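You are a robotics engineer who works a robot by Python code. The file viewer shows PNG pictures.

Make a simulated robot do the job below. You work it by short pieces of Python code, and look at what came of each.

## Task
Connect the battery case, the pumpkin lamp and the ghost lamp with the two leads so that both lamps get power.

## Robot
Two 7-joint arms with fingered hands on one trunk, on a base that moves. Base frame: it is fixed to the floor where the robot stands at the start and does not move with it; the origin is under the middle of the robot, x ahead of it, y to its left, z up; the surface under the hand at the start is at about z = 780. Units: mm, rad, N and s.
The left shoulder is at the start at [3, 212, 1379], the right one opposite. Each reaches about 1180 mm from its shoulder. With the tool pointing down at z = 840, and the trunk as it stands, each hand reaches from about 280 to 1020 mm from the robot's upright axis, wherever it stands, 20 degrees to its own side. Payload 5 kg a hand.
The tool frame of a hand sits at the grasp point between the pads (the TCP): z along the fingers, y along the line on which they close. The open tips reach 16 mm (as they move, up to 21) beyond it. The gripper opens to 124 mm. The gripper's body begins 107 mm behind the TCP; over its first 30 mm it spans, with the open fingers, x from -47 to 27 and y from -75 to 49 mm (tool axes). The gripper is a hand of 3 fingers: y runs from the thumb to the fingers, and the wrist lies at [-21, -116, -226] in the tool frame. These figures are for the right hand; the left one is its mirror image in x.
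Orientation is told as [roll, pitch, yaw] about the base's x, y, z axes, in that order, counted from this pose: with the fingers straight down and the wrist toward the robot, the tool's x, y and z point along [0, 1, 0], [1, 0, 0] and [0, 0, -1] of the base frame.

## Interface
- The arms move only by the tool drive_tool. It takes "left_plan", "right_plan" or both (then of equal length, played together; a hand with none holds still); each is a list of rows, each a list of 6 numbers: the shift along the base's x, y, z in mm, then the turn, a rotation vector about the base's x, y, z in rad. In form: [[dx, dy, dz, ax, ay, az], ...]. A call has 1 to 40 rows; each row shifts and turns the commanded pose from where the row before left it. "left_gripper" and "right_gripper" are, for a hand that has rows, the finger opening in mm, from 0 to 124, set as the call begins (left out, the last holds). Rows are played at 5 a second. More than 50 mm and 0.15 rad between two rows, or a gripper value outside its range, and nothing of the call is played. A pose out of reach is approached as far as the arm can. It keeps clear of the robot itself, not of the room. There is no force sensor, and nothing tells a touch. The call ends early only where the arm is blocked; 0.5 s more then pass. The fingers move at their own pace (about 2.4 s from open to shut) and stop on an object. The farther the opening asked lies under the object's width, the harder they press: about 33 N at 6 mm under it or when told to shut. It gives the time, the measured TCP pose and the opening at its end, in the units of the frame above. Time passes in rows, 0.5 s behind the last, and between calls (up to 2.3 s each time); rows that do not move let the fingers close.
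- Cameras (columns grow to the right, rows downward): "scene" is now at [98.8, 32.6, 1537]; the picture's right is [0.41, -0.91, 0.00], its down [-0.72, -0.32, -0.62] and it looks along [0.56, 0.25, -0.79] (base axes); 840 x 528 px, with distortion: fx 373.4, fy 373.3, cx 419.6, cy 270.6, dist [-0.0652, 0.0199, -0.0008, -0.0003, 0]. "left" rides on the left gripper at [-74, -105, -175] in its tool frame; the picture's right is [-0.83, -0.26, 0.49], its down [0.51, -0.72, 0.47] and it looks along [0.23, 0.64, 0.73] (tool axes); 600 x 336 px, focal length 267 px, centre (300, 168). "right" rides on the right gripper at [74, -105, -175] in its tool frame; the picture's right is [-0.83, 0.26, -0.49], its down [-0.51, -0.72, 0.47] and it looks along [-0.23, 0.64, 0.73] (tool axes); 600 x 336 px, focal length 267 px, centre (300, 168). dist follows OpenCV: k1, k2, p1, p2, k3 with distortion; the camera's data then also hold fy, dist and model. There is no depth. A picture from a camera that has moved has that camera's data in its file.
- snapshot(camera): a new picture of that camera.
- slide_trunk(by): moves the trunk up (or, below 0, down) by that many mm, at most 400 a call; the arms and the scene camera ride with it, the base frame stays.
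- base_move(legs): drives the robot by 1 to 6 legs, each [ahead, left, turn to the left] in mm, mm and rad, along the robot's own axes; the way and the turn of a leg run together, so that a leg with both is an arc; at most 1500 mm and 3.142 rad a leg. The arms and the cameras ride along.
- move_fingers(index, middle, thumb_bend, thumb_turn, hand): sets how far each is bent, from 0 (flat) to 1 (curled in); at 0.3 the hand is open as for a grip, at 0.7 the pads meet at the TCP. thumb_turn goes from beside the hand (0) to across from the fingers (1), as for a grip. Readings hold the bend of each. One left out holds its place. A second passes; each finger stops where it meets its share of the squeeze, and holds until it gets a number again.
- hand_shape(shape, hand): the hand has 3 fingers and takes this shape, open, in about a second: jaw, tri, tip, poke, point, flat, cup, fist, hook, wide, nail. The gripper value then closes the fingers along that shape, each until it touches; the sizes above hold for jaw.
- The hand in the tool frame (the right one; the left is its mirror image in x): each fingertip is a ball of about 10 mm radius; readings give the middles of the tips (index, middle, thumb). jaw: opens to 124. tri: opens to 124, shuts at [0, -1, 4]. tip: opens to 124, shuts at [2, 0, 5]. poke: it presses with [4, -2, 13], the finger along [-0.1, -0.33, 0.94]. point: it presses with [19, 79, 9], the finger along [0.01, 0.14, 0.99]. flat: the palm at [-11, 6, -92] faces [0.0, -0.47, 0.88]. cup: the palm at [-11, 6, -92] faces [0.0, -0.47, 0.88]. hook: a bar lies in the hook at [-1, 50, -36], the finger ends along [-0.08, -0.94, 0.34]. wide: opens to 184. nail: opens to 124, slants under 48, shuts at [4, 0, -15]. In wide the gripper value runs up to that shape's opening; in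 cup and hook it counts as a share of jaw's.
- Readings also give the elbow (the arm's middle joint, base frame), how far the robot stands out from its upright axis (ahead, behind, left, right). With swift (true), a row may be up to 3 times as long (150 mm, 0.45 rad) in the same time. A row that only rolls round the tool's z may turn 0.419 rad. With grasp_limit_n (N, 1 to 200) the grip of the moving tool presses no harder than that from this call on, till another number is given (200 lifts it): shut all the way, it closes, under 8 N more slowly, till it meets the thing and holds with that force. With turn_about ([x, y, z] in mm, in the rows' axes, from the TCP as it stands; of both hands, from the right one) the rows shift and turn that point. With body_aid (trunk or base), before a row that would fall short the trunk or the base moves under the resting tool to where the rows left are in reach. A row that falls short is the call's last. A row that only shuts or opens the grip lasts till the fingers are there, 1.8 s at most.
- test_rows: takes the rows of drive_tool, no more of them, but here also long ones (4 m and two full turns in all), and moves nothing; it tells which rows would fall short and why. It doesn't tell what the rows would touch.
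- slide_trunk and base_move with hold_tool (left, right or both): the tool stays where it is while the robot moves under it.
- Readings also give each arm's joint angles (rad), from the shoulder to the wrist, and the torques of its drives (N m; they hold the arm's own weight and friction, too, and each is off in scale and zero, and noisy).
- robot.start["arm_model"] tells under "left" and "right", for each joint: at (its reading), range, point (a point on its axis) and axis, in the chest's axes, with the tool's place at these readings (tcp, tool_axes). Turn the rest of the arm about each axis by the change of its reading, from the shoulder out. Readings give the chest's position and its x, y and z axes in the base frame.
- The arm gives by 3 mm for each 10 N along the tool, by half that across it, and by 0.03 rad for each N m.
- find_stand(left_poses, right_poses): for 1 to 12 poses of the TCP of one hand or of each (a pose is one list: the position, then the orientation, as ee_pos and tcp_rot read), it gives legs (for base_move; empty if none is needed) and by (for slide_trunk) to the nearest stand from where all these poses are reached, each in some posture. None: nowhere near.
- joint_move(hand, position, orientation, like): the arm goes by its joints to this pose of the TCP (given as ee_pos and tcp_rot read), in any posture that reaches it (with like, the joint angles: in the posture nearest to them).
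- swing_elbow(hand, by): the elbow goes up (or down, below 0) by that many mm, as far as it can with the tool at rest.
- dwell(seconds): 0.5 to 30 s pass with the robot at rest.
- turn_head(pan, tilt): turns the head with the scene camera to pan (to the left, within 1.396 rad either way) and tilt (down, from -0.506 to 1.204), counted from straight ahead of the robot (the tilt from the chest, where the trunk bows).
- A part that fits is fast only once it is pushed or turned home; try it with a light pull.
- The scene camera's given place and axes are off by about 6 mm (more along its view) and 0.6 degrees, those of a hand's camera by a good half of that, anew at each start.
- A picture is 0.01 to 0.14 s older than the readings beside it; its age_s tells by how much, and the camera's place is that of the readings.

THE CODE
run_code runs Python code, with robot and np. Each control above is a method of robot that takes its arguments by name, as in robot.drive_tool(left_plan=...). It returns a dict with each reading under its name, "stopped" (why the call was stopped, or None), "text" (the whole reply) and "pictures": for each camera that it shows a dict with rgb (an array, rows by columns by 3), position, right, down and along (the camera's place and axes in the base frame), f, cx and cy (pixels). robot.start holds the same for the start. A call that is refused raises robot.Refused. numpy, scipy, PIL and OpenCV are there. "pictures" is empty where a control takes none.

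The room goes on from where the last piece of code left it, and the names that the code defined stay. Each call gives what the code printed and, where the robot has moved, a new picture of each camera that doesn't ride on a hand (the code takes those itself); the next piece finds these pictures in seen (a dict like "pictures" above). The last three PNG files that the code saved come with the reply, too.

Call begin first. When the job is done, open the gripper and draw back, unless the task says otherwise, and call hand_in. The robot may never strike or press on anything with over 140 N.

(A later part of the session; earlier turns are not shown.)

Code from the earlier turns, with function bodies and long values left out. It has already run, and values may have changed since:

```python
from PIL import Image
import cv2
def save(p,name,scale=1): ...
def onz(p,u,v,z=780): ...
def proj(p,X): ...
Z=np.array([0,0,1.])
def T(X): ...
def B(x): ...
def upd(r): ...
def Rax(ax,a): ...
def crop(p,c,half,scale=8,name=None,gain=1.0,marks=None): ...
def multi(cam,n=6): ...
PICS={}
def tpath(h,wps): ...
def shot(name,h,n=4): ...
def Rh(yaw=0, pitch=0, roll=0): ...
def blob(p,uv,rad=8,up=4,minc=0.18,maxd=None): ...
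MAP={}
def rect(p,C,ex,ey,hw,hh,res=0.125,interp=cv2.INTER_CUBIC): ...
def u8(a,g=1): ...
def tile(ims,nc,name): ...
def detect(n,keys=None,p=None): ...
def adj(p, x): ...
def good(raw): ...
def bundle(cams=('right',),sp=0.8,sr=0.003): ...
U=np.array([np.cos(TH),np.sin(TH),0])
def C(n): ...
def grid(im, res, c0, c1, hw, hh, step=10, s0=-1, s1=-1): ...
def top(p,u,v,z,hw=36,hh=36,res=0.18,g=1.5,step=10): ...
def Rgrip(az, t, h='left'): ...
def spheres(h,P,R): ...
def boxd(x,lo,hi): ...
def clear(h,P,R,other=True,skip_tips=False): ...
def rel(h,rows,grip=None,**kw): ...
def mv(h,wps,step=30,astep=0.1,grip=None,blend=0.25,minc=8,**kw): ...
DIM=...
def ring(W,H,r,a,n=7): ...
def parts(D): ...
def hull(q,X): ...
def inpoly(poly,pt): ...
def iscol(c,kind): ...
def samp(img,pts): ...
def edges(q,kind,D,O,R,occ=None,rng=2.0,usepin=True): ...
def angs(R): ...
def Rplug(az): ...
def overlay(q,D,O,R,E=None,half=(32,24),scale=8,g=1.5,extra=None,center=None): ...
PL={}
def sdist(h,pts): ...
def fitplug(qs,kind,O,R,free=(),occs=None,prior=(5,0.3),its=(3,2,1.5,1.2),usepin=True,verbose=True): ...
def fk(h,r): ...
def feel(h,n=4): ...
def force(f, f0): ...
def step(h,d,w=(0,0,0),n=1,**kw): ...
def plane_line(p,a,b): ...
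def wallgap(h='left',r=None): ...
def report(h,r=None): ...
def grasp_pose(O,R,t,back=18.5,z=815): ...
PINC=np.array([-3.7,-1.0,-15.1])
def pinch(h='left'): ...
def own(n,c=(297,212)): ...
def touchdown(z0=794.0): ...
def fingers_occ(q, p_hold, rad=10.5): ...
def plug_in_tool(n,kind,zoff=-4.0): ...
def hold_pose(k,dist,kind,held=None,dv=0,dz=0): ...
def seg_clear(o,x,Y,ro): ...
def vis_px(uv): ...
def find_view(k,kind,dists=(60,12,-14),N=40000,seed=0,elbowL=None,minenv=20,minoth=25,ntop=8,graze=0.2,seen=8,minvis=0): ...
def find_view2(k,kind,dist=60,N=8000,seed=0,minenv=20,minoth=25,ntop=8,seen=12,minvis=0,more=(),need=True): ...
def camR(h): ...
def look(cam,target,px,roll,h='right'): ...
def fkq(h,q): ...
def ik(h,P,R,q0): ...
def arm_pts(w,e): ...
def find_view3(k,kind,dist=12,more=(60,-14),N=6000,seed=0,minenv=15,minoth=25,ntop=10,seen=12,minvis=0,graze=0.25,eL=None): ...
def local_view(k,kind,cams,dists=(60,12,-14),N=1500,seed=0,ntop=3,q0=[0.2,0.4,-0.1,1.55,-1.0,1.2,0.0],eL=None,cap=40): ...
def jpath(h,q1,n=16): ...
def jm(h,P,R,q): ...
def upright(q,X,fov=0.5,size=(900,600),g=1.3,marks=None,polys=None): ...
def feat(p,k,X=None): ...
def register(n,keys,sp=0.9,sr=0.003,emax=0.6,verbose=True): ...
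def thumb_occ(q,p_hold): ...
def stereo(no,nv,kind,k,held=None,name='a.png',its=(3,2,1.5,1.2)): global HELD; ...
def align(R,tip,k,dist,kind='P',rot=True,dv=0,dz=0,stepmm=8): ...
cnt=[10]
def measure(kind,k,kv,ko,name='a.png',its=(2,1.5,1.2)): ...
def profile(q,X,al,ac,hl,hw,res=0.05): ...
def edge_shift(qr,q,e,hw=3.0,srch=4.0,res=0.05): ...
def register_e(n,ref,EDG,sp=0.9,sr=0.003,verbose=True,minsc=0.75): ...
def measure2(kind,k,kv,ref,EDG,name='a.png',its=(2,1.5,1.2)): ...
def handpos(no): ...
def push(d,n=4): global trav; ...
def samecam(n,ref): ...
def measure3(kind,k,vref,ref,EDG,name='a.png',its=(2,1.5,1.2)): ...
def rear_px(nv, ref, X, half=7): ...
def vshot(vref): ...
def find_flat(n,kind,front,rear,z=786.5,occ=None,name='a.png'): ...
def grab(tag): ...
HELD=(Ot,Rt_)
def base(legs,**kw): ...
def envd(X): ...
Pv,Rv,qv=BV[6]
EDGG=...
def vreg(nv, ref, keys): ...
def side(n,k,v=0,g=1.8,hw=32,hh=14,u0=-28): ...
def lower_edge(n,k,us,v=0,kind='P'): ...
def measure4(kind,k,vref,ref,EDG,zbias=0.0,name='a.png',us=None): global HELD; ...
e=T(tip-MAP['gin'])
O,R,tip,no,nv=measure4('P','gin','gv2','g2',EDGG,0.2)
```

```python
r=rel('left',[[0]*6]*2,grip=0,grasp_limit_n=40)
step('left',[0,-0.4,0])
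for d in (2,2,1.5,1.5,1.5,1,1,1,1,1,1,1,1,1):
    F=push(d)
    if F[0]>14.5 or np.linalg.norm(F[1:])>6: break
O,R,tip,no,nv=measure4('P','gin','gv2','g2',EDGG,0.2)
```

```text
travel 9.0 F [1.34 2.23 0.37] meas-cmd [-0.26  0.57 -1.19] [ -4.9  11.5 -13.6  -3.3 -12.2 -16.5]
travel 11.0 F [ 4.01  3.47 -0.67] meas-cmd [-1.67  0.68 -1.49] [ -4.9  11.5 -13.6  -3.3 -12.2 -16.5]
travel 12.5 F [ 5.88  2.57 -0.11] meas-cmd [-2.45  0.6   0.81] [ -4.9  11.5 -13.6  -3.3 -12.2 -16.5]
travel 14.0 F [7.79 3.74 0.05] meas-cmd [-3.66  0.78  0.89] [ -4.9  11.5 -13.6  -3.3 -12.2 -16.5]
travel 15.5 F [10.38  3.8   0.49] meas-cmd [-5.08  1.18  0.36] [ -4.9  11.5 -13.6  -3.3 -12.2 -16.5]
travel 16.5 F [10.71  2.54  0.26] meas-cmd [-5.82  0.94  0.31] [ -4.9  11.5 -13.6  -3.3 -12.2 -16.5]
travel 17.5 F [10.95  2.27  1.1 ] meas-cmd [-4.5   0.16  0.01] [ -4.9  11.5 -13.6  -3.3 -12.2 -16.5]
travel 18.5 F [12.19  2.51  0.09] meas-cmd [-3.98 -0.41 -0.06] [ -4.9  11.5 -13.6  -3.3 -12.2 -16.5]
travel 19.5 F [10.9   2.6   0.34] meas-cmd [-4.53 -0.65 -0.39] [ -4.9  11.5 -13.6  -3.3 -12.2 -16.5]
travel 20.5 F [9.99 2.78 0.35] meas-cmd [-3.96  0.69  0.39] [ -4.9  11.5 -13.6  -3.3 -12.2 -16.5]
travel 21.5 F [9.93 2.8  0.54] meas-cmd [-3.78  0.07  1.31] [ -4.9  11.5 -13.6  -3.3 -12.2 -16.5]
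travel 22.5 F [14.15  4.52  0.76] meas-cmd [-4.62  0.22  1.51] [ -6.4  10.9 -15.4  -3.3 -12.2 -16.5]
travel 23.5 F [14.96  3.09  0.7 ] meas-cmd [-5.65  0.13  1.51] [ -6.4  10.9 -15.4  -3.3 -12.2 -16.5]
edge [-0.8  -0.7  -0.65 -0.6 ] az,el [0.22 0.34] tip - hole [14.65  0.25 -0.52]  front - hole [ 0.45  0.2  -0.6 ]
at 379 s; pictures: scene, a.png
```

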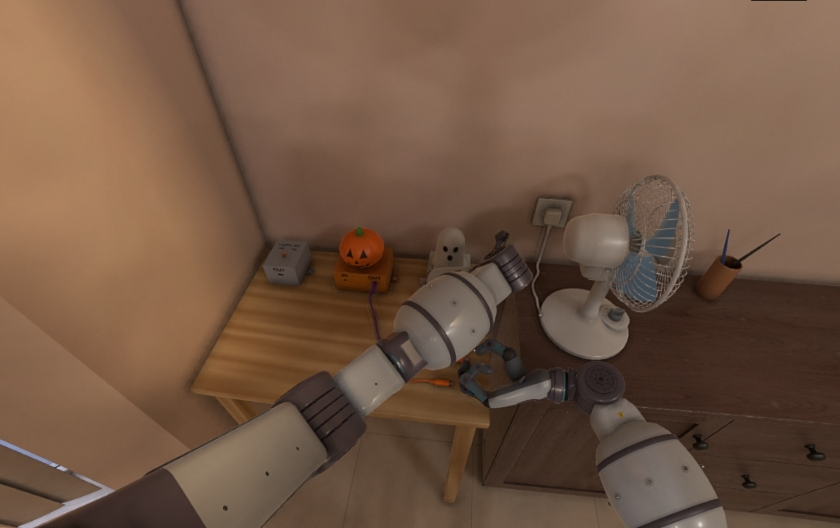

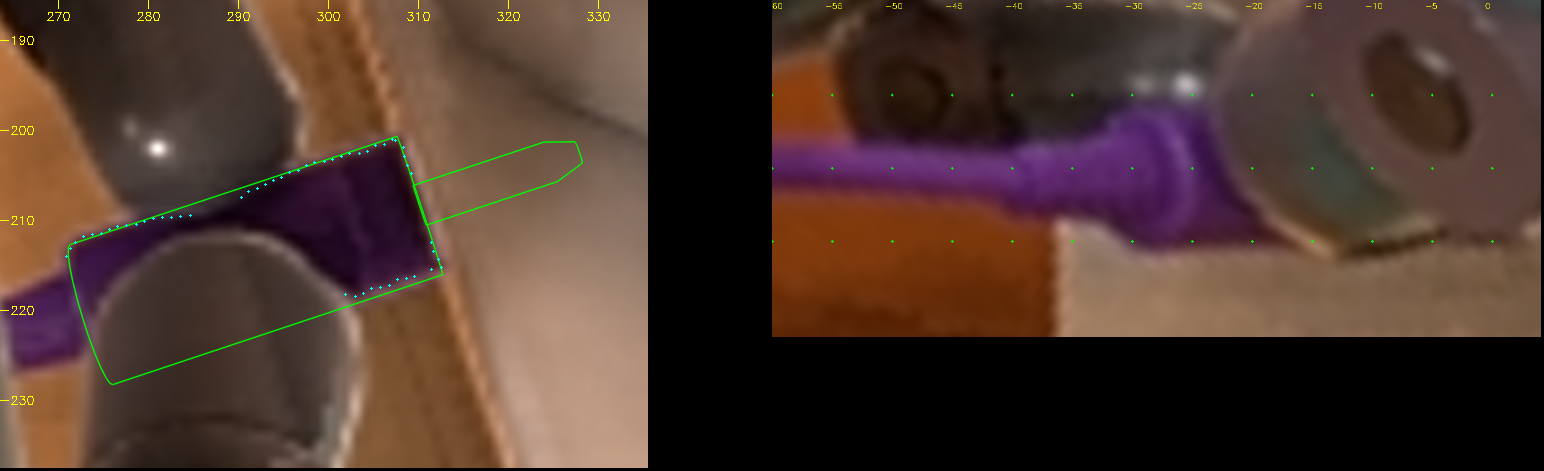

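```python
def pull_test_release(kind,k,vref,ref,EDG,zb=0.2,us=None,lat=(0,0),openg=30):
    step('left',[0,lat[0],lat[1]])
    for d in (-3,-2,-1.5,-1,-1,-1,-1,-1):
        F=push(d)
        if F[0]<-2.0: break
    measure4(kind,k,vref,ref,EDG,zb,us=us)
    for d in (3,2,1,1,1,1,1):
        F=push(d)
        if F[0]>12: break
    measure4(kind,k,vref,ref,EDG,zb,us=us)
    F=push(-3)
    r=rel('left',[[0]*6]*6,grip=openg); print('gap',r['left_finger_gap'])
    step('left',[-12,0,25],n=5); step('left',[-35,0,25],n=4)
pull_test_release('P','gin','gv2','g2',EDGG,lat=(-0.7,0))
n=vshot('gv2'); register(n,['gI']); shot('o_after2','left',6); register_e('o_after2','g2',EDGG)
O,R,D,E=fitplug([C(n),C('o_after2')],'P',MAP['gin'],Rplug(0),usepin=False); print(T(O-MAP['gin']))
Image.fromarray(upright(C(n),MAP['gin']-20*U,0.4,(1100,600),g=1.5,marks=[MAP['gin'],O])).save('b.png'); save(PICS['o_after2'],'a.png',2)
```

```text
travel 20.5 F [9.18 2.49 0.63] meas-cmd [-2.71  0.74  1.51] [ -6.4  10.9 -15.4  -4.2 -13.7 -17.4]
travel 18.5 F [3.74 3.5  0.95] meas-cmd [-1.93  0.08 -0.19] [ -6.4  10.9 -15.4  -4.1 -12.9 -16.1]
travel 17.0 F [0.77 3.47 3.13] meas-cmd [-0.73  0.01 -0.09] [ -6.4  10.9 -15.4  -5.1 -14.5 -15.6]
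travel 16.0 F [-2.86  2.97  1.43] meas-cmd [ 0.16  0.   -0.24] [ -6.4  10.9 -15.4  -5.1 -14.5 -15.6]
edge [-0.1   0.05  0.75  0.75] az,el [0.77 2.02] tip - hole [14.86 -0.47  1.47]  front - hole [ 0.67 -0.66  0.97]
travel 19.0 F [5.8  3.57 0.9 ] meas-cmd [-2.4   0.15 -0.14] [ -6.9   11.   -13.8   -3.65 -13.85 -16.  ]
travel 21.0 F [10.86  2.35  0.45] meas-cmd [-4.73  0.39  0.01] [ -6.9  11.  -13.8  -3.5 -13.  -16.4]
travel 22.0 F [11.3   3.61  0.3 ] meas-cmd [-5.67  0.55  0.11] [ -6.9  11.  -13.8  -3.5 -13.  -16.4]
travel 23.0 F [14.19  2.51  0.12] meas-cmd [-6.29  0.42  0.19] [ -6.9  11.  -13.8  -2.5 -13.1 -16.6]
edge [-0.85 -0.7  -0.3  -0.45] az,el [0.11 1.04] tip - hole [14.81  0.19 -0.05]  front - hole [ 0.61  0.16 -0.31]
travel 20.0 F [ 6.03  1.82 -1.43] meas-cmd [-3.42  0.37  0.01] [ -6.9  11.  -13.8  -2.5 -13.1 -16.6]
gap 30.8
v38 shift [ 0.08 -0.35  0.22] [1.32 0.73 0.69] {'gI': ([0.0, -0.02], 84, 0.4)}
o_after2 shift [-0.21  0.71 -0.76] [ 0.14 -0.51 -0.05] {'tr1': (-0.06, 0.96), 'tr2': (0.01, 0.93), 'br1': (0.08, 0.99), 'br2': (0.06, 1.0), 'tabR': (-0.07, 0.99), 'tabF': (0.12, 0.95), 'tabB': (-0.11, 0.99)}
P front [ 773.63 -293.78  820.87] tip [ 787.82 -293.92  821.23] az,el,roll(deg) [-0.54  1.48  0.01] n [84, 75] rms 0.30 sd [0.14 0.14 0.12] [0.06 0.4  0.48] {}
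[ 0.12 -0.23 -0.04]
at 407 s; pictures: scene, b.png, a.png
```

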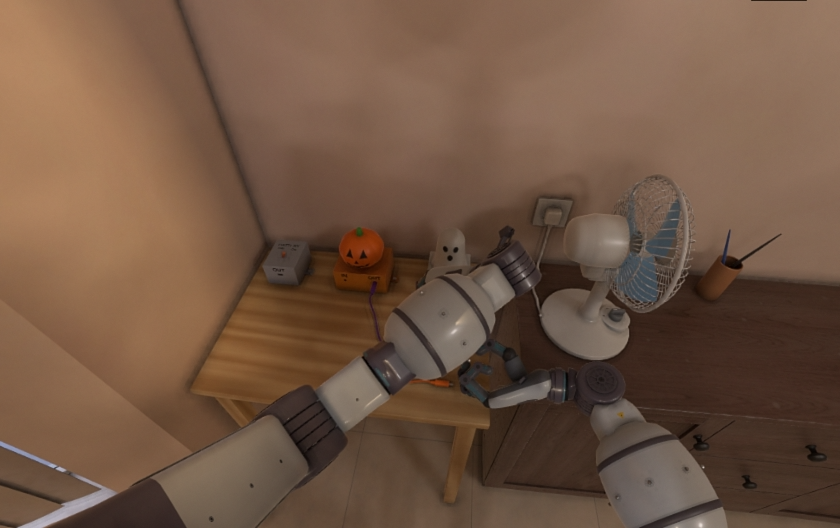

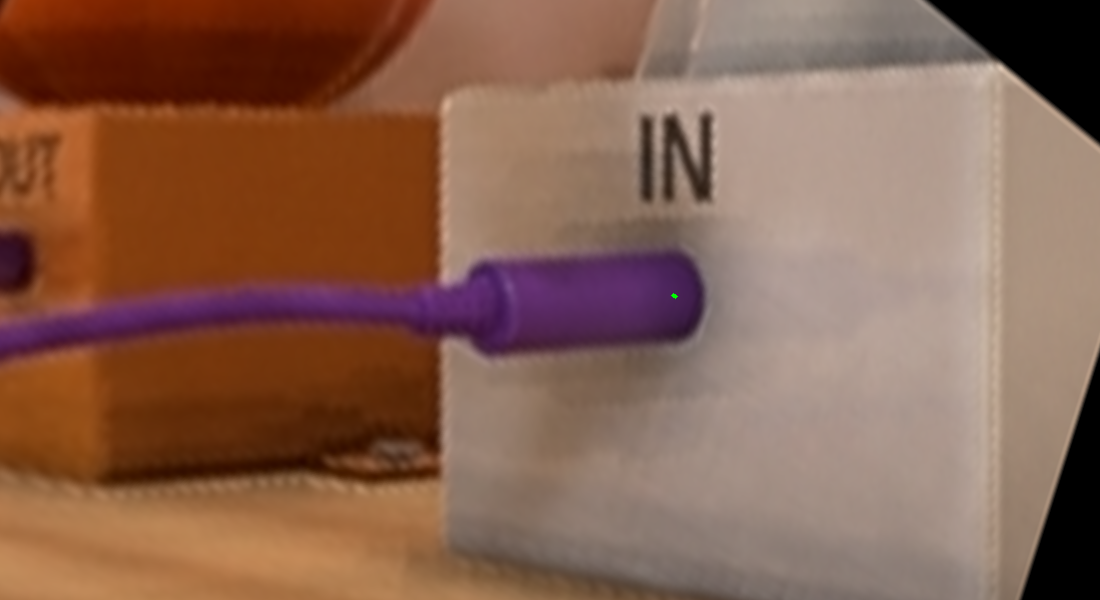

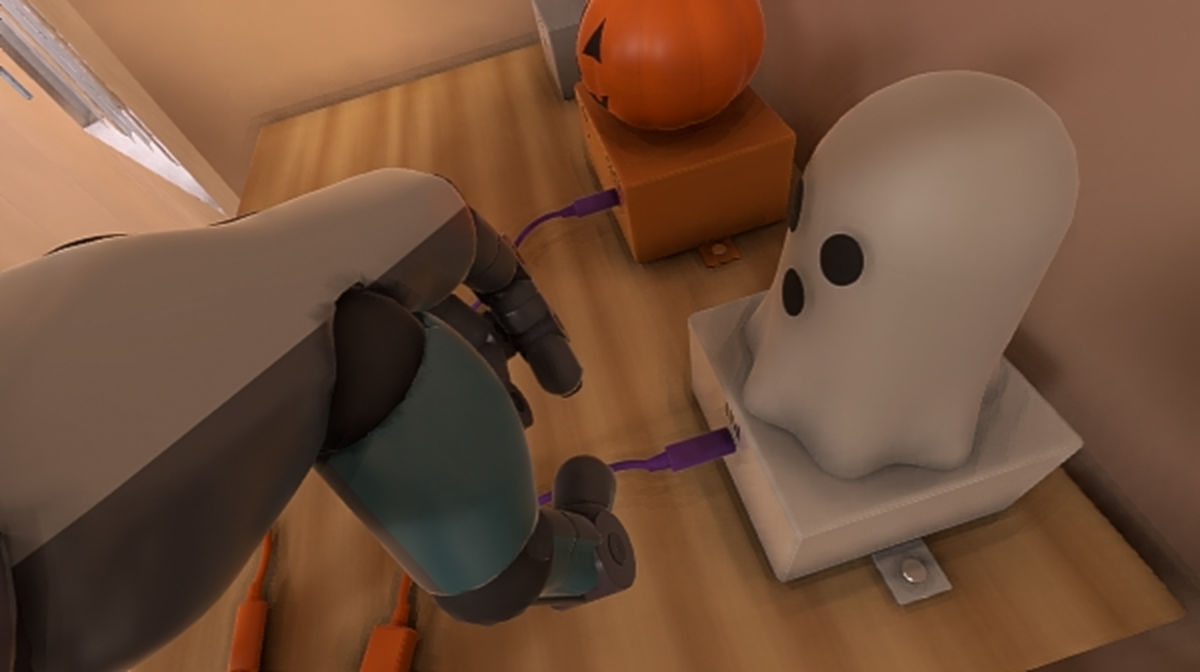

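```python
r=mv('right',[(Pv+B([-10,-10,25]),Rv),(Pv+B([-90,-110,70]),Rv),(Pv+B([-190,-290,110]),Rv)],step=25)
r=mv('left',[(B([640,-240,910]),None),(B([600,-120,910]),Rgrip(-0.9,0.25)),(B([560,-20,900]),Rgrip(-1.6,0.1))])
p=shot('w1','left'); save(p,'a.png',2); register('w1',['gI','pO','pI','pin','gm'])
p=shot('s5','scene'); crop(p,(360,330),(170,110),4,'b.png',1.3)
```

```text
right cmd [ 366.07 -636.09  976.  ] meas-cmd [-0.84  0.32  2.8 ] [-3.63  1.58  1.52] elbow [-155. -853. 1092.] gap 19.5 q [-0.548, 0.754, 0.41, 1.972, -0.909, 1.393, -0.634]
   forearm {'fancage': 252, 'cab': 254}
   clear {'cab': 19, 'table': 20, 'fanbase': 38}
left cmd [560. -20. 900.] meas-cmd [-0.29  2.11  1.3 ] [-0.12 -4.   -0.66] elbow [  72.  260. 1054.] gap 30.8 q [0.213, 0.838, -0.349, 2.117, 0.546, -1.19, 0.649]
   forearm {'lwall': 93, 'table': 269}
   clear {'fanmotor': 49, 'gbox': 64, 'ghost': 71}
w1 shift [ 0.05 -0.07 -0.74] [2.1  1.96 0.08] {'gI': ([0.07, -0.06], 91, 0.0), 'pO': ([-0.03, 0.11], 161, 0.0), 'pI': ([-0.07, -0.02], 83, 0.0), 'pin': ([0.02, -0.02], 26, 0.0)}
at 415 s; pictures: scene, a.png, b.png
```

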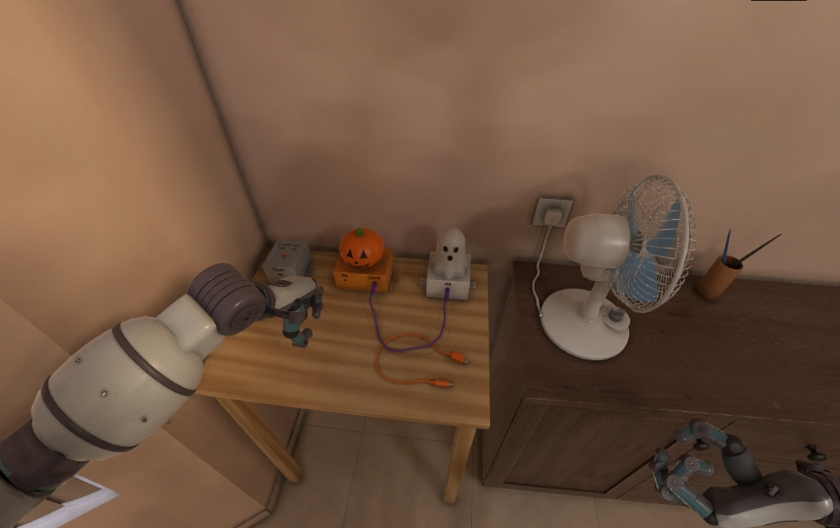

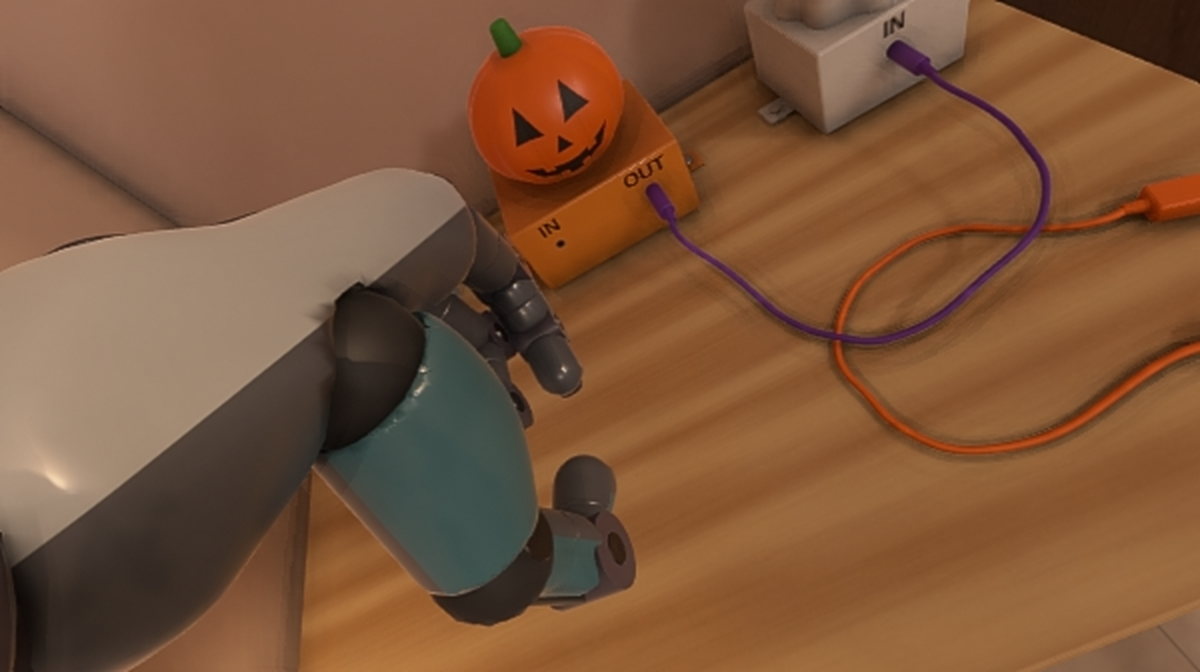

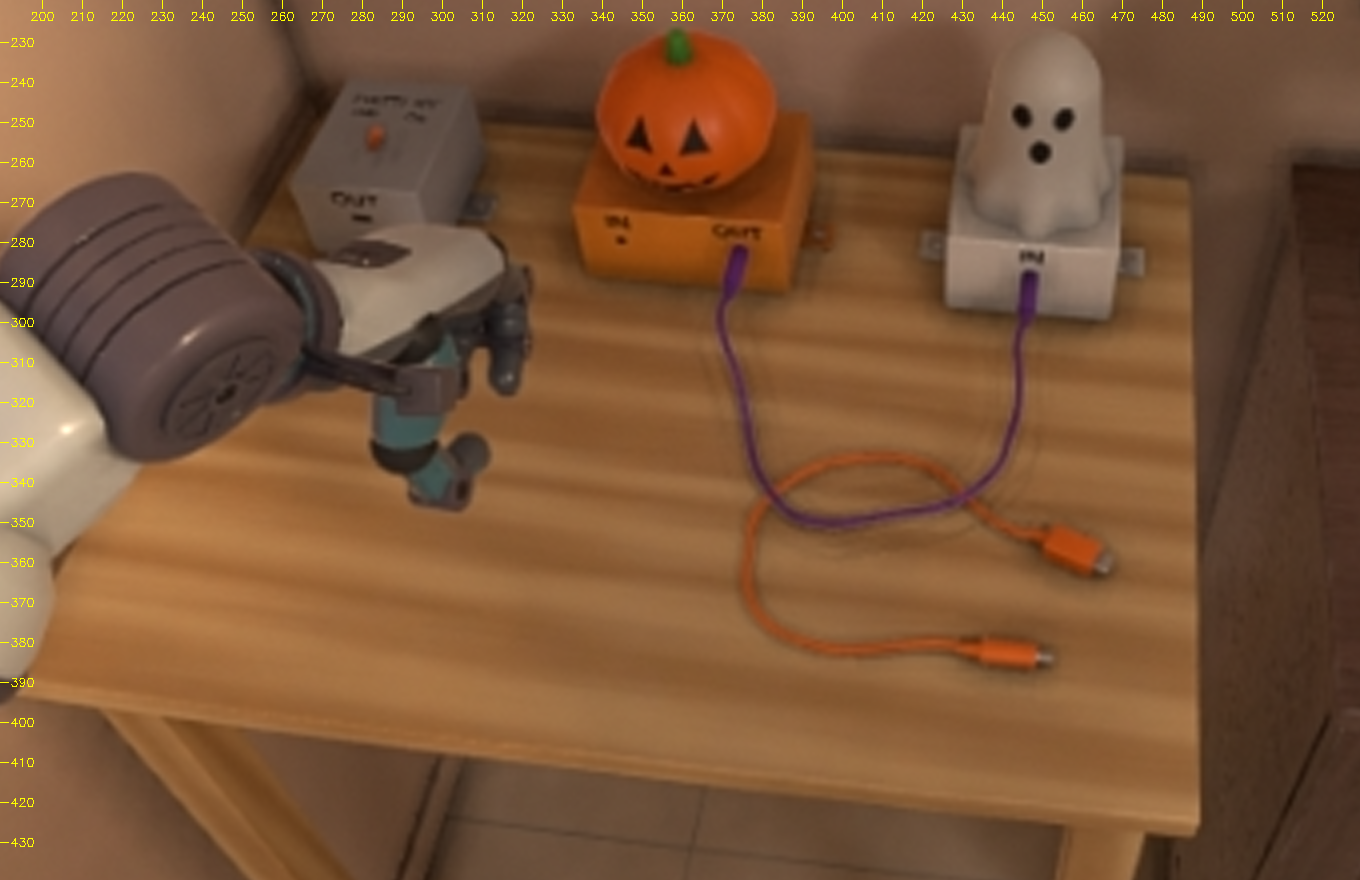

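```python
s5=PICS['s5']; a,b=onz(s5,463,359.5,786.5),onz(s5,451,354.5,786.5); print(T(a),T(b),np.arctan2(*T(a-b)[[1,0]]))
r=mv('left',[(B([590,-270,870]),Rgrip(-1.8,0.25))],grip=29)
p=shot('w2','left'); save(p,'b.png',2); register('w2',['gI','gm','geL','geR']); print(proj(C('w2'),[a,b]))
```

```text
[ 586.45 -336.75  786.5 ] [ 596.6  -308.36  786.5 ] -1.9141492798947801
left cmd [ 590. -270.  870.] meas-cmd [1.85 1.79 0.2 ] [ 1.2   0.75 -1.66] elbow [172. 112. 971.] gap 29.5 q [0.428, 0.466, -0.634, 1.969, 0.449, -1.227, 0.609]
   forearm {'lwall': 188, 'table': 198}
   clear {'table': 94, 'ghost': 127, 'gbox': 132}
w2 shift [-0.05 -0.04 -0.08] [ 0.21 -0.24 -0.01] {'gm': ([0.03, 0.04], 181, 0.0), 'geL': ([-0.07, -0.06], 155, 0.0), 'geR': ([-0.0, -0.02], 148, 0.0)}
[[372.49 224.01]
 [344.66 231.59]]
at 418 s; pictures: scene, b.png
```

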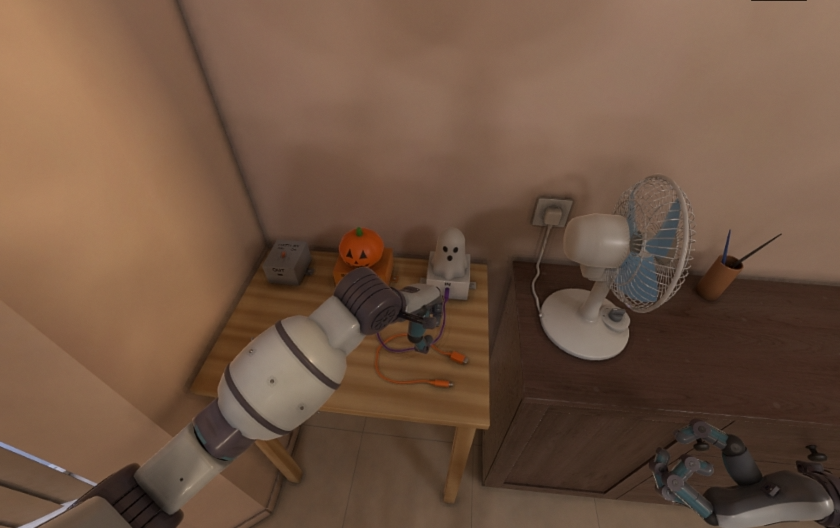

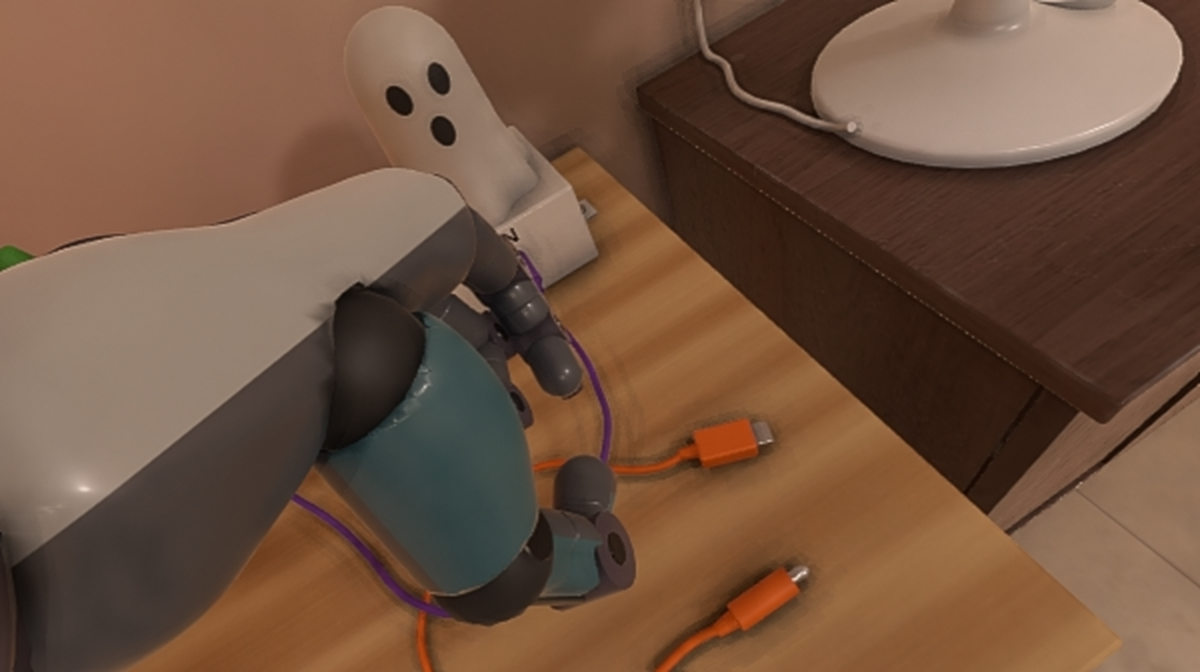

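```python
PL['A']=find_flat('w2','A',(377,219),(349,225),name='c.png')
PL['B']=find_flat('w2','B',(395,290),(368,309),name='d.png')
P,Rg=grasp_pose(*PL['A'],0.3)
r=mv('left',[(P+25*Z,Rg),(P-6*Z,Rg)],grip=29,step=15,astep=0.07,minc=5)
p=shot('w3','left'); q=C('w3')
O,R,D,E=fitplug([q],'A',*PL['A'],prior=(np.array([5,5,0.05]),np.array([0.002,0.002,0.1])),occs=[fingers_occ(q,p)[1:]])
Image.fromarray(overlay(q,D,O,R,E[0],half=(55,45),scale=8)).save('a.png')
print('pinch rel. to plug (along, left, up)',R.T@(p['P']+p['R']@PINC-O))
```

```text
A front [ 589.99 -343.69  786.5 ] tip [ 586.58 -352.45  786.5 ] az,el,roll(deg) [-111.31    0.      0.01] n [67] rms 0.23 sd [0.2  0.17 0.05] [0.12 0.11 0.57] {}
B front [ 525.72 -313.48  786.5 ] tip [ 525.66 -322.67  786.5 ] az,el,roll(deg) [-90.41  -0.     0.  ] n [71] rms 0.18 sd [0.17 0.09 0.05] [0.06 0.11 0.31] {}
left cmd [ 597.02 -327.57  793.46] meas-cmd [ 0.84 -0.1   0.64] [ 3.16 -0.16 -0.07] elbow [185.  72. 958.] gap 29.5 q [0.452, 0.386, -0.717, 1.756, 0.529, -1.065, 0.454]
   forearm {'table': 141, 'lwall': 207}
   clear {'table': 17, 'gbox': 103, 'ghost': 111}
A front [ 590.13 -343.49  786.5 ] tip [ 586.79 -352.28  786.5 ] az,el,roll(deg) [-110.79    0.01    0.01] n [82] rms 0.22 sd [0.13 0.1  0.05] [0.11 0.11 0.45] {}
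pinch rel. to plug (along, left, up) [-18.42   0.95  23.14]
at 420 s; pictures: scene, c.png, d.png, a.png
```

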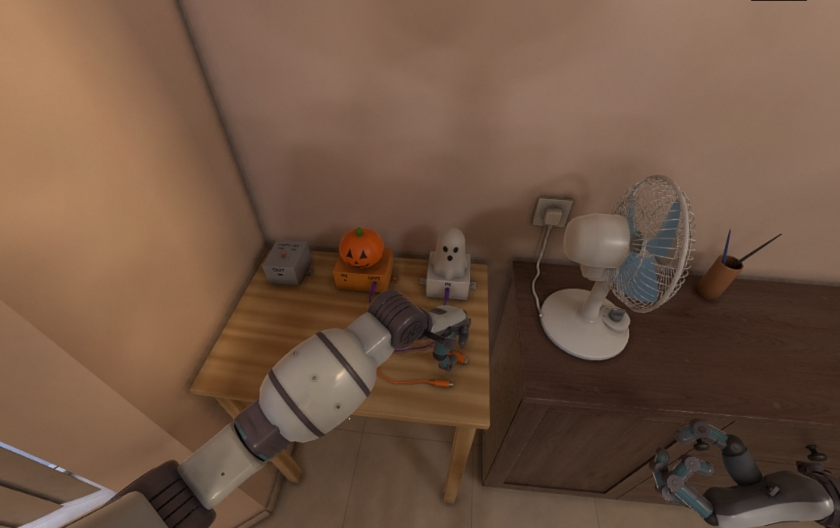

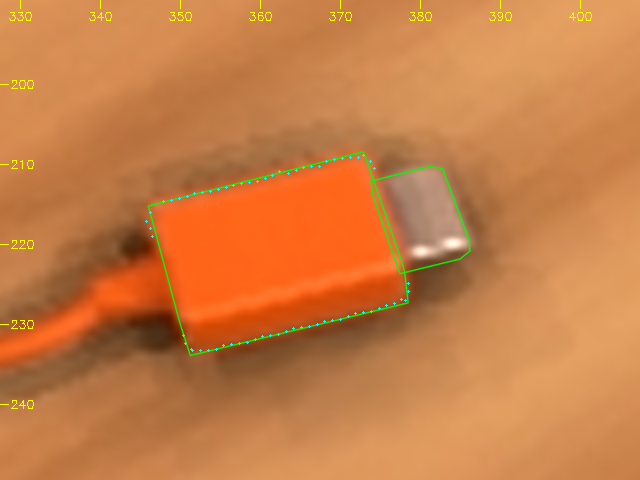

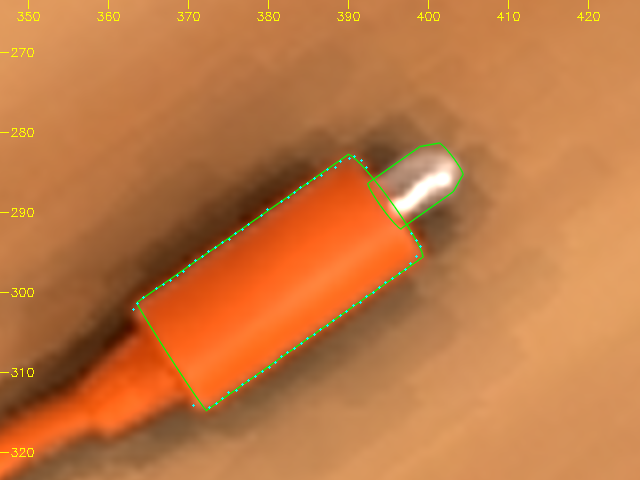

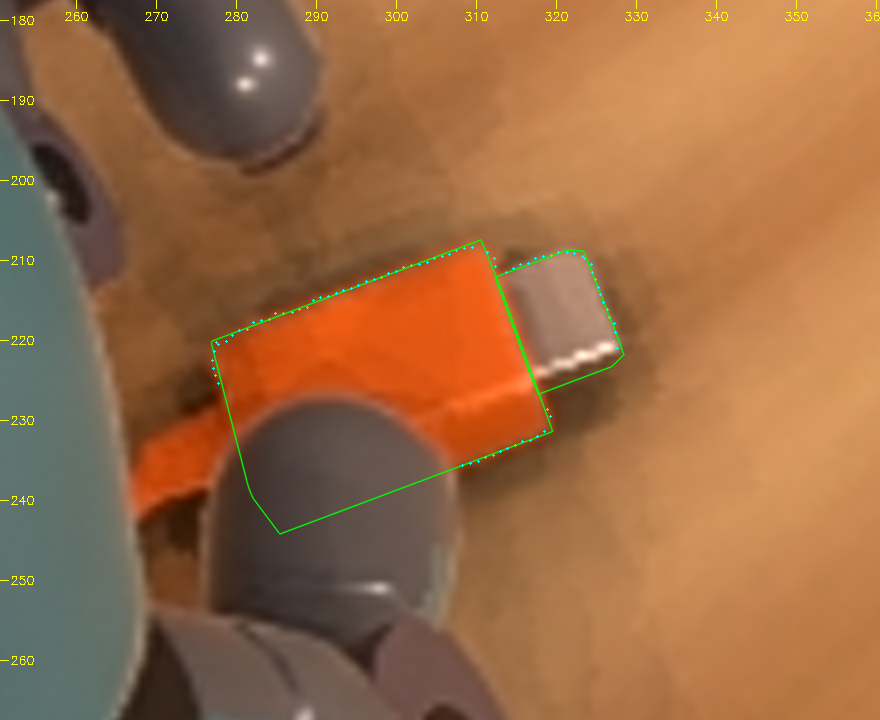

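```python
grab('w4')
q=C('w4d'); p=PICS['w4d']
O0,R0a=PL['A']; 
Ot,Rt_,im=plug_in_tool('w4d','A'); HELD=(Ot,Rt_); print(Ot,Rt_)
Image.fromarray(im).save('b.png')
```

```text
pinch z 793.0 F [ 0.21  0.07 -0.37] [ -3.8  24.1 -15.4  -3.3 -26.  -16.8]
pinch z 792.0 F [-0.3   0.35  0.5 ] [ -3.8  24.1 -15.4  -3.3 -26.  -16.8]
pinch z 791.0 F [-0.02  0.11 -0.85] [ -3.77  24.27 -14.95  -3.3  -26.   -16.8 ]
pinch z 790.0 F [-0.59  0.35 -2.96] [ -4.7  25.8 -14.8  -3.3 -26.  -16.8]
gap 12.9 [ -4.7  15.2 -13.5  -3.  -20.  -16.6] [ 0.52 -0.23 -2.24]
gap 12.1 [ -4.6  15.1 -14.2  -3.  -20.  -16.6] [0.2  0.04 0.01]
gap 11.300000000000002 [ -5.2  13.8 -14.5  -2.9 -18.6 -17.1] [ 0.09  0.46 -0.08]
A front [ 589.11 -344.28  808.46] tip [ 585.2  -352.83  808.48] az,el,roll(deg) [-114.6     0.13    0.01] n [88] rms 0.26 sd [0.12 0.2  0.29] [0.57 0.61 0.62] {}
[-22.58  -0.51  -5.19] [[-0.96 -0.06 -0.29]
 [-0.06  1.   -0.02]
 [ 0.29 -0.   -0.96]]
at 443 s; pictures: scene, a.png, b.png
```

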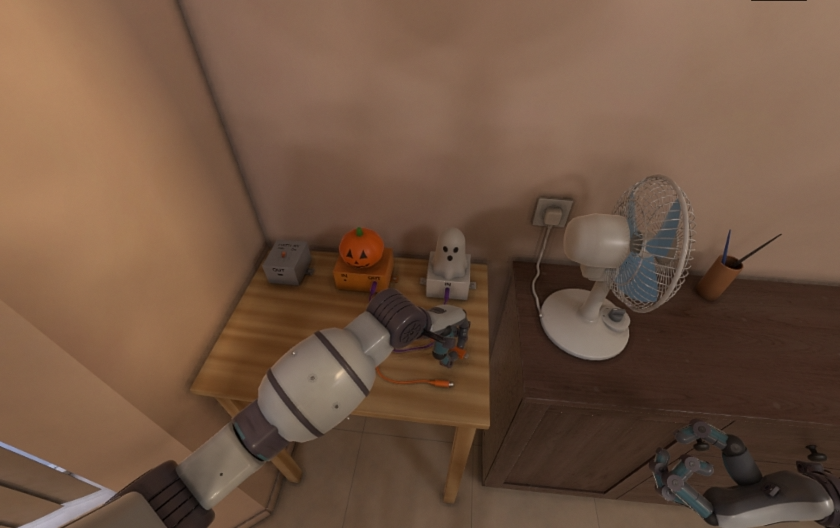

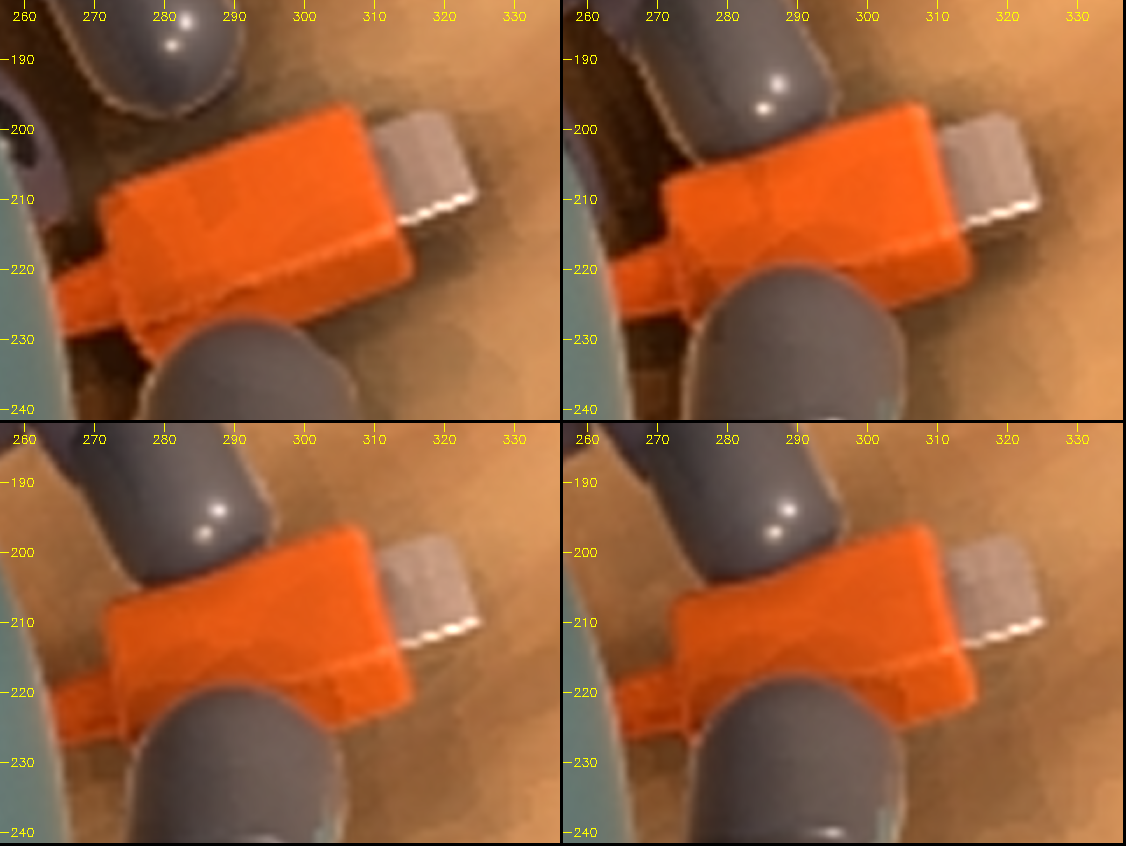

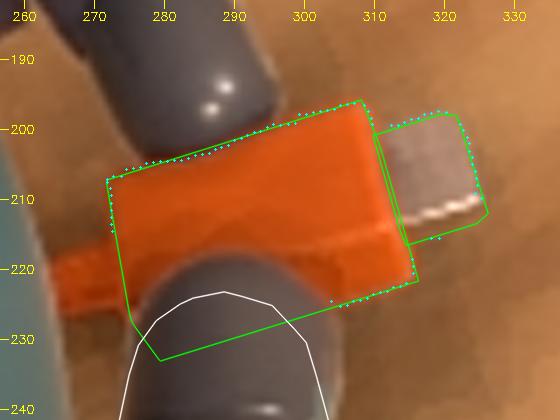

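```python
r=mv('left',[(B([570,-375,815]),None),(B([545,-395,830]),Rgrip(-1.7,0.3))],step=10,astep=0.05)
p=shot('s6','scene'); ims=[crop(p,(400,340),(110,75),4,gain=1.3)]
r=mv('left',[(B([535,-330,885]),Rgrip(-1.3,0.3)),(B([535,-230,905]),Rgrip(-0.8,0.3))],step=12,astep=0.05)
p=shot('s7','scene'); ims+=[crop(p,(400,340),(110,75),4,gain=1.3)]
tile(ims,2,'a.png'); save(shot('w5','left'),'b.png',2)
p=shot('t8','right'); Image.fromarray(upright(C('t8'),B([600,-200,830]),0.8,(1000,600),g=1.2)).save('c.png')
```

```text
left cmd [ 545. -395.  830.] meas-cmd [-0.26 -0.23 -0.1 ] [-4.7   2.63 -2.65] elbow [138.   5. 924.] gap 11.0 q [0.328, 0.246, -0.731, 1.932, 0.143, -1.23, 0.775]
   forearm {'table': 171, 'fanmotor': 235}
   clear {'table': 24, 'cab': 79, 'gbox': 106}
left cmd [ 535. -230.  905.] meas-cmd [ 1.85  0.39 -1.6 ] [ 1.37 -2.85 -1.66] elbow [ 76. -13. 909.] gap 10.5 q [0.19, 0.199, -0.56, 2.185, -0.365, -1.705, 1.323]
   forearm {'table': 236, 'fanmotor': 304}
   clear {'table': 59, 'cab': 88, 'fanmotor': 153}
at 451 s; pictures: scene, a.png, b.png, c.png
```

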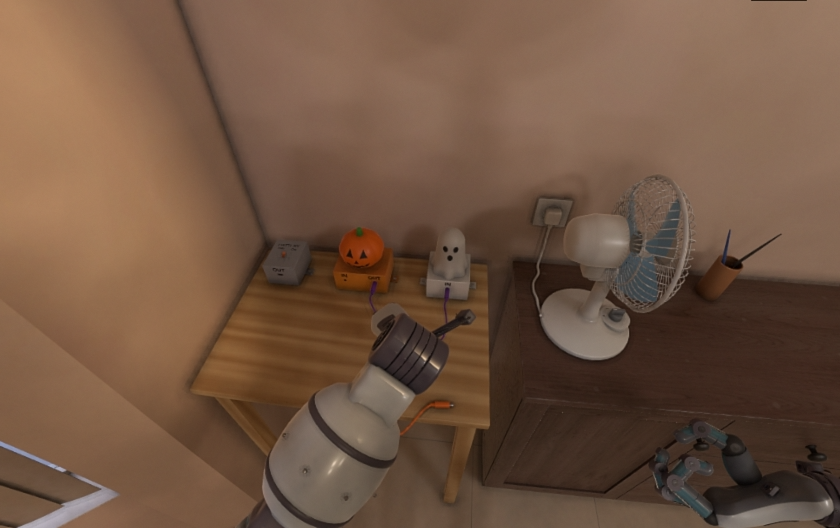

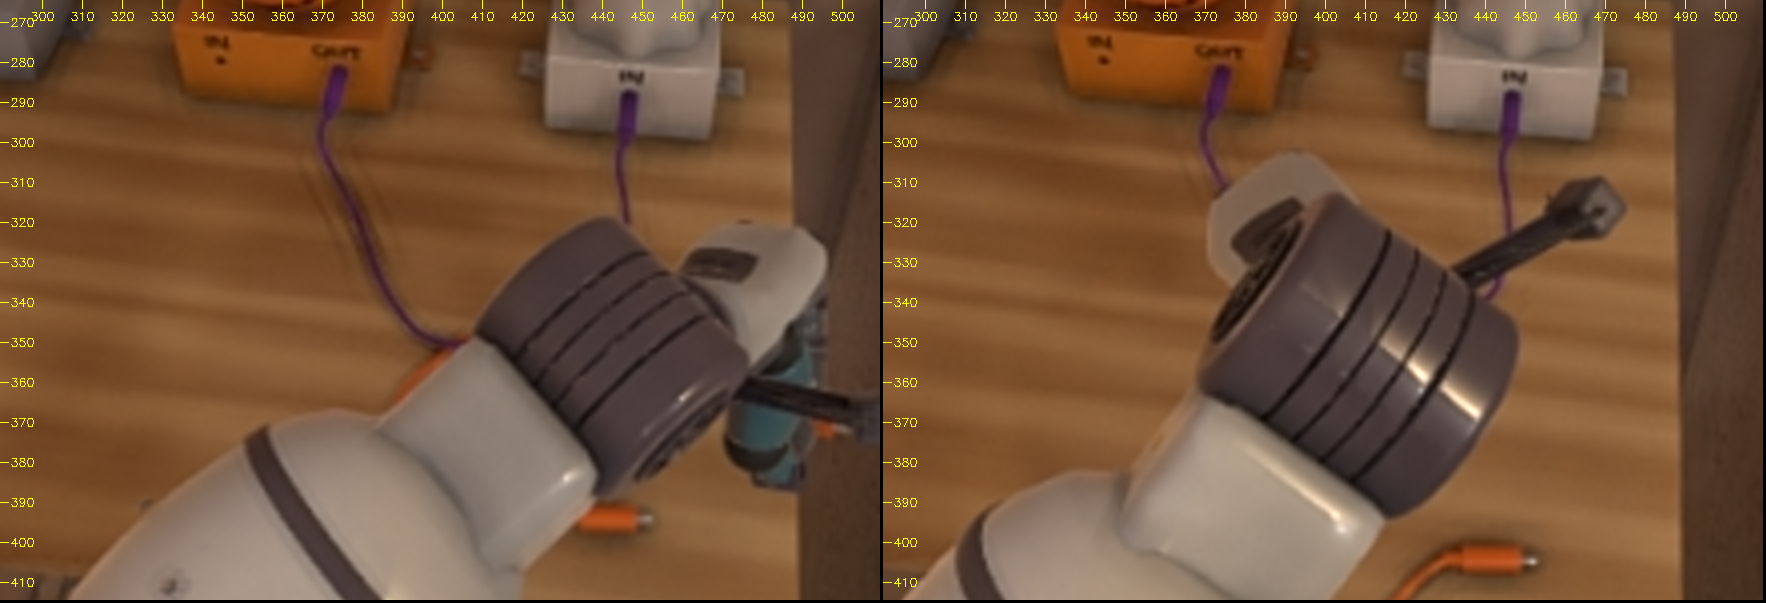

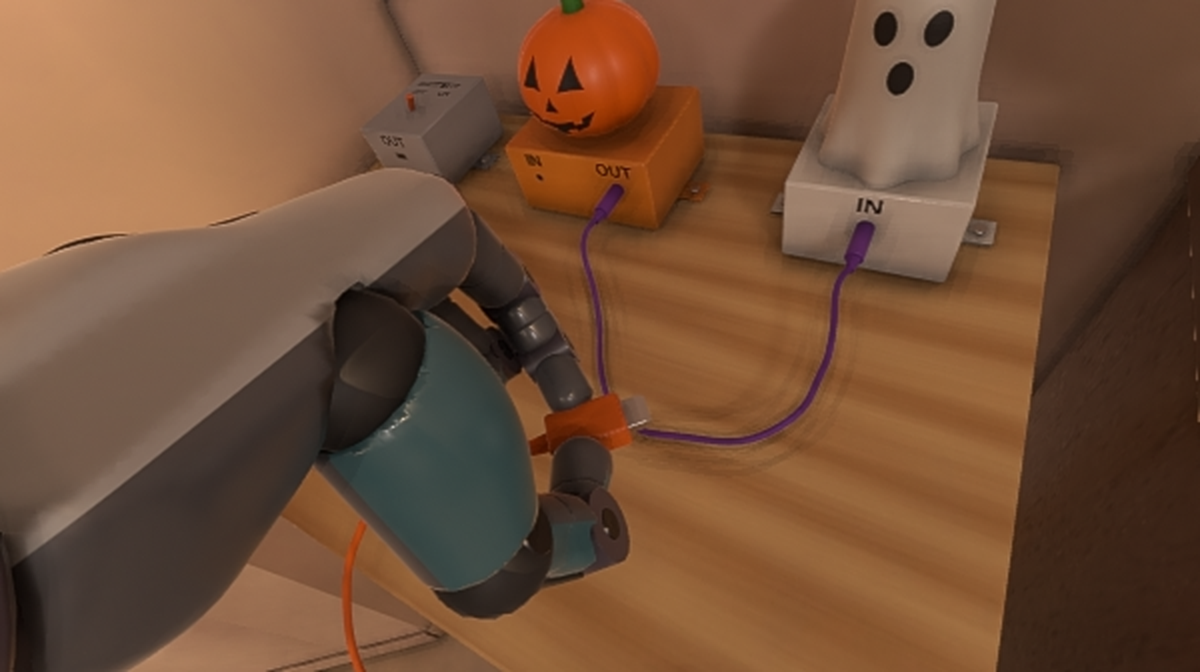

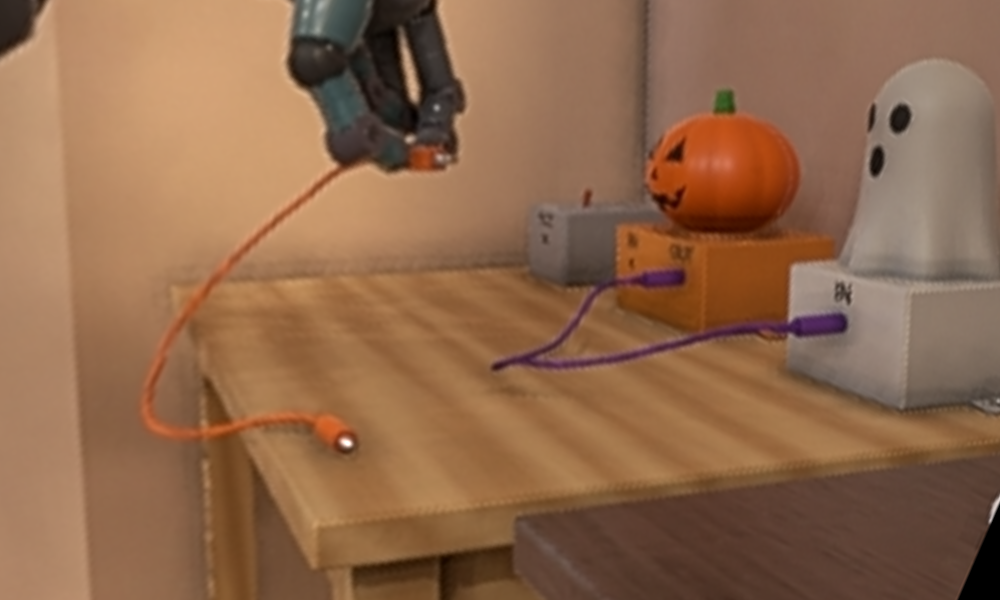

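```python
def lookR(X=(600,-150,830),fov=0.8,size=(900,520)):
    shot('tt','right'); return upright(C('tt'),B(X),fov,size,g=1.2)
r=mv('left',[(B([645,-170,905]),Rgrip(-0.8,0.3))],step=10,astep=0.05)
ims=[lookR()]
r=mv('left',[(B([670,-70,895]),Rgrip(-0.6,0.3))],step=10,astep=0.05)
ims+=[lookR()]; tile(ims,2,'a.png')
```

```text
left cmd [ 645. -170.  905.] meas-cmd [ 0.49  0.33 -0.  ] [ 3.5  -2.18 -2.65] elbow [148.   9. 930.] gap 10.5 q [0.346, 0.23, -0.433, 1.988, -0.204, -1.607, 1.257]
   forearm {'table': 199, 'lwall': 280}
   clear {'pump': 102, 'pbox': 119, 'stem': 128}
left cmd [670. -70. 895.] meas-cmd [ 1.04  0.17 -1.  ] [0.56 0.83 5.34] elbow [153.  30. 934.] gap 10.5 q [0.351, 0.271, -0.307, 1.918, -0.215, -1.606, 1.326]
   forearm {'table': 188, 'pump': 244}
   clear {'pump': 72, 'pbox': 98, 'stem': 105}
at 456 s; pictures: scene, a.png
```

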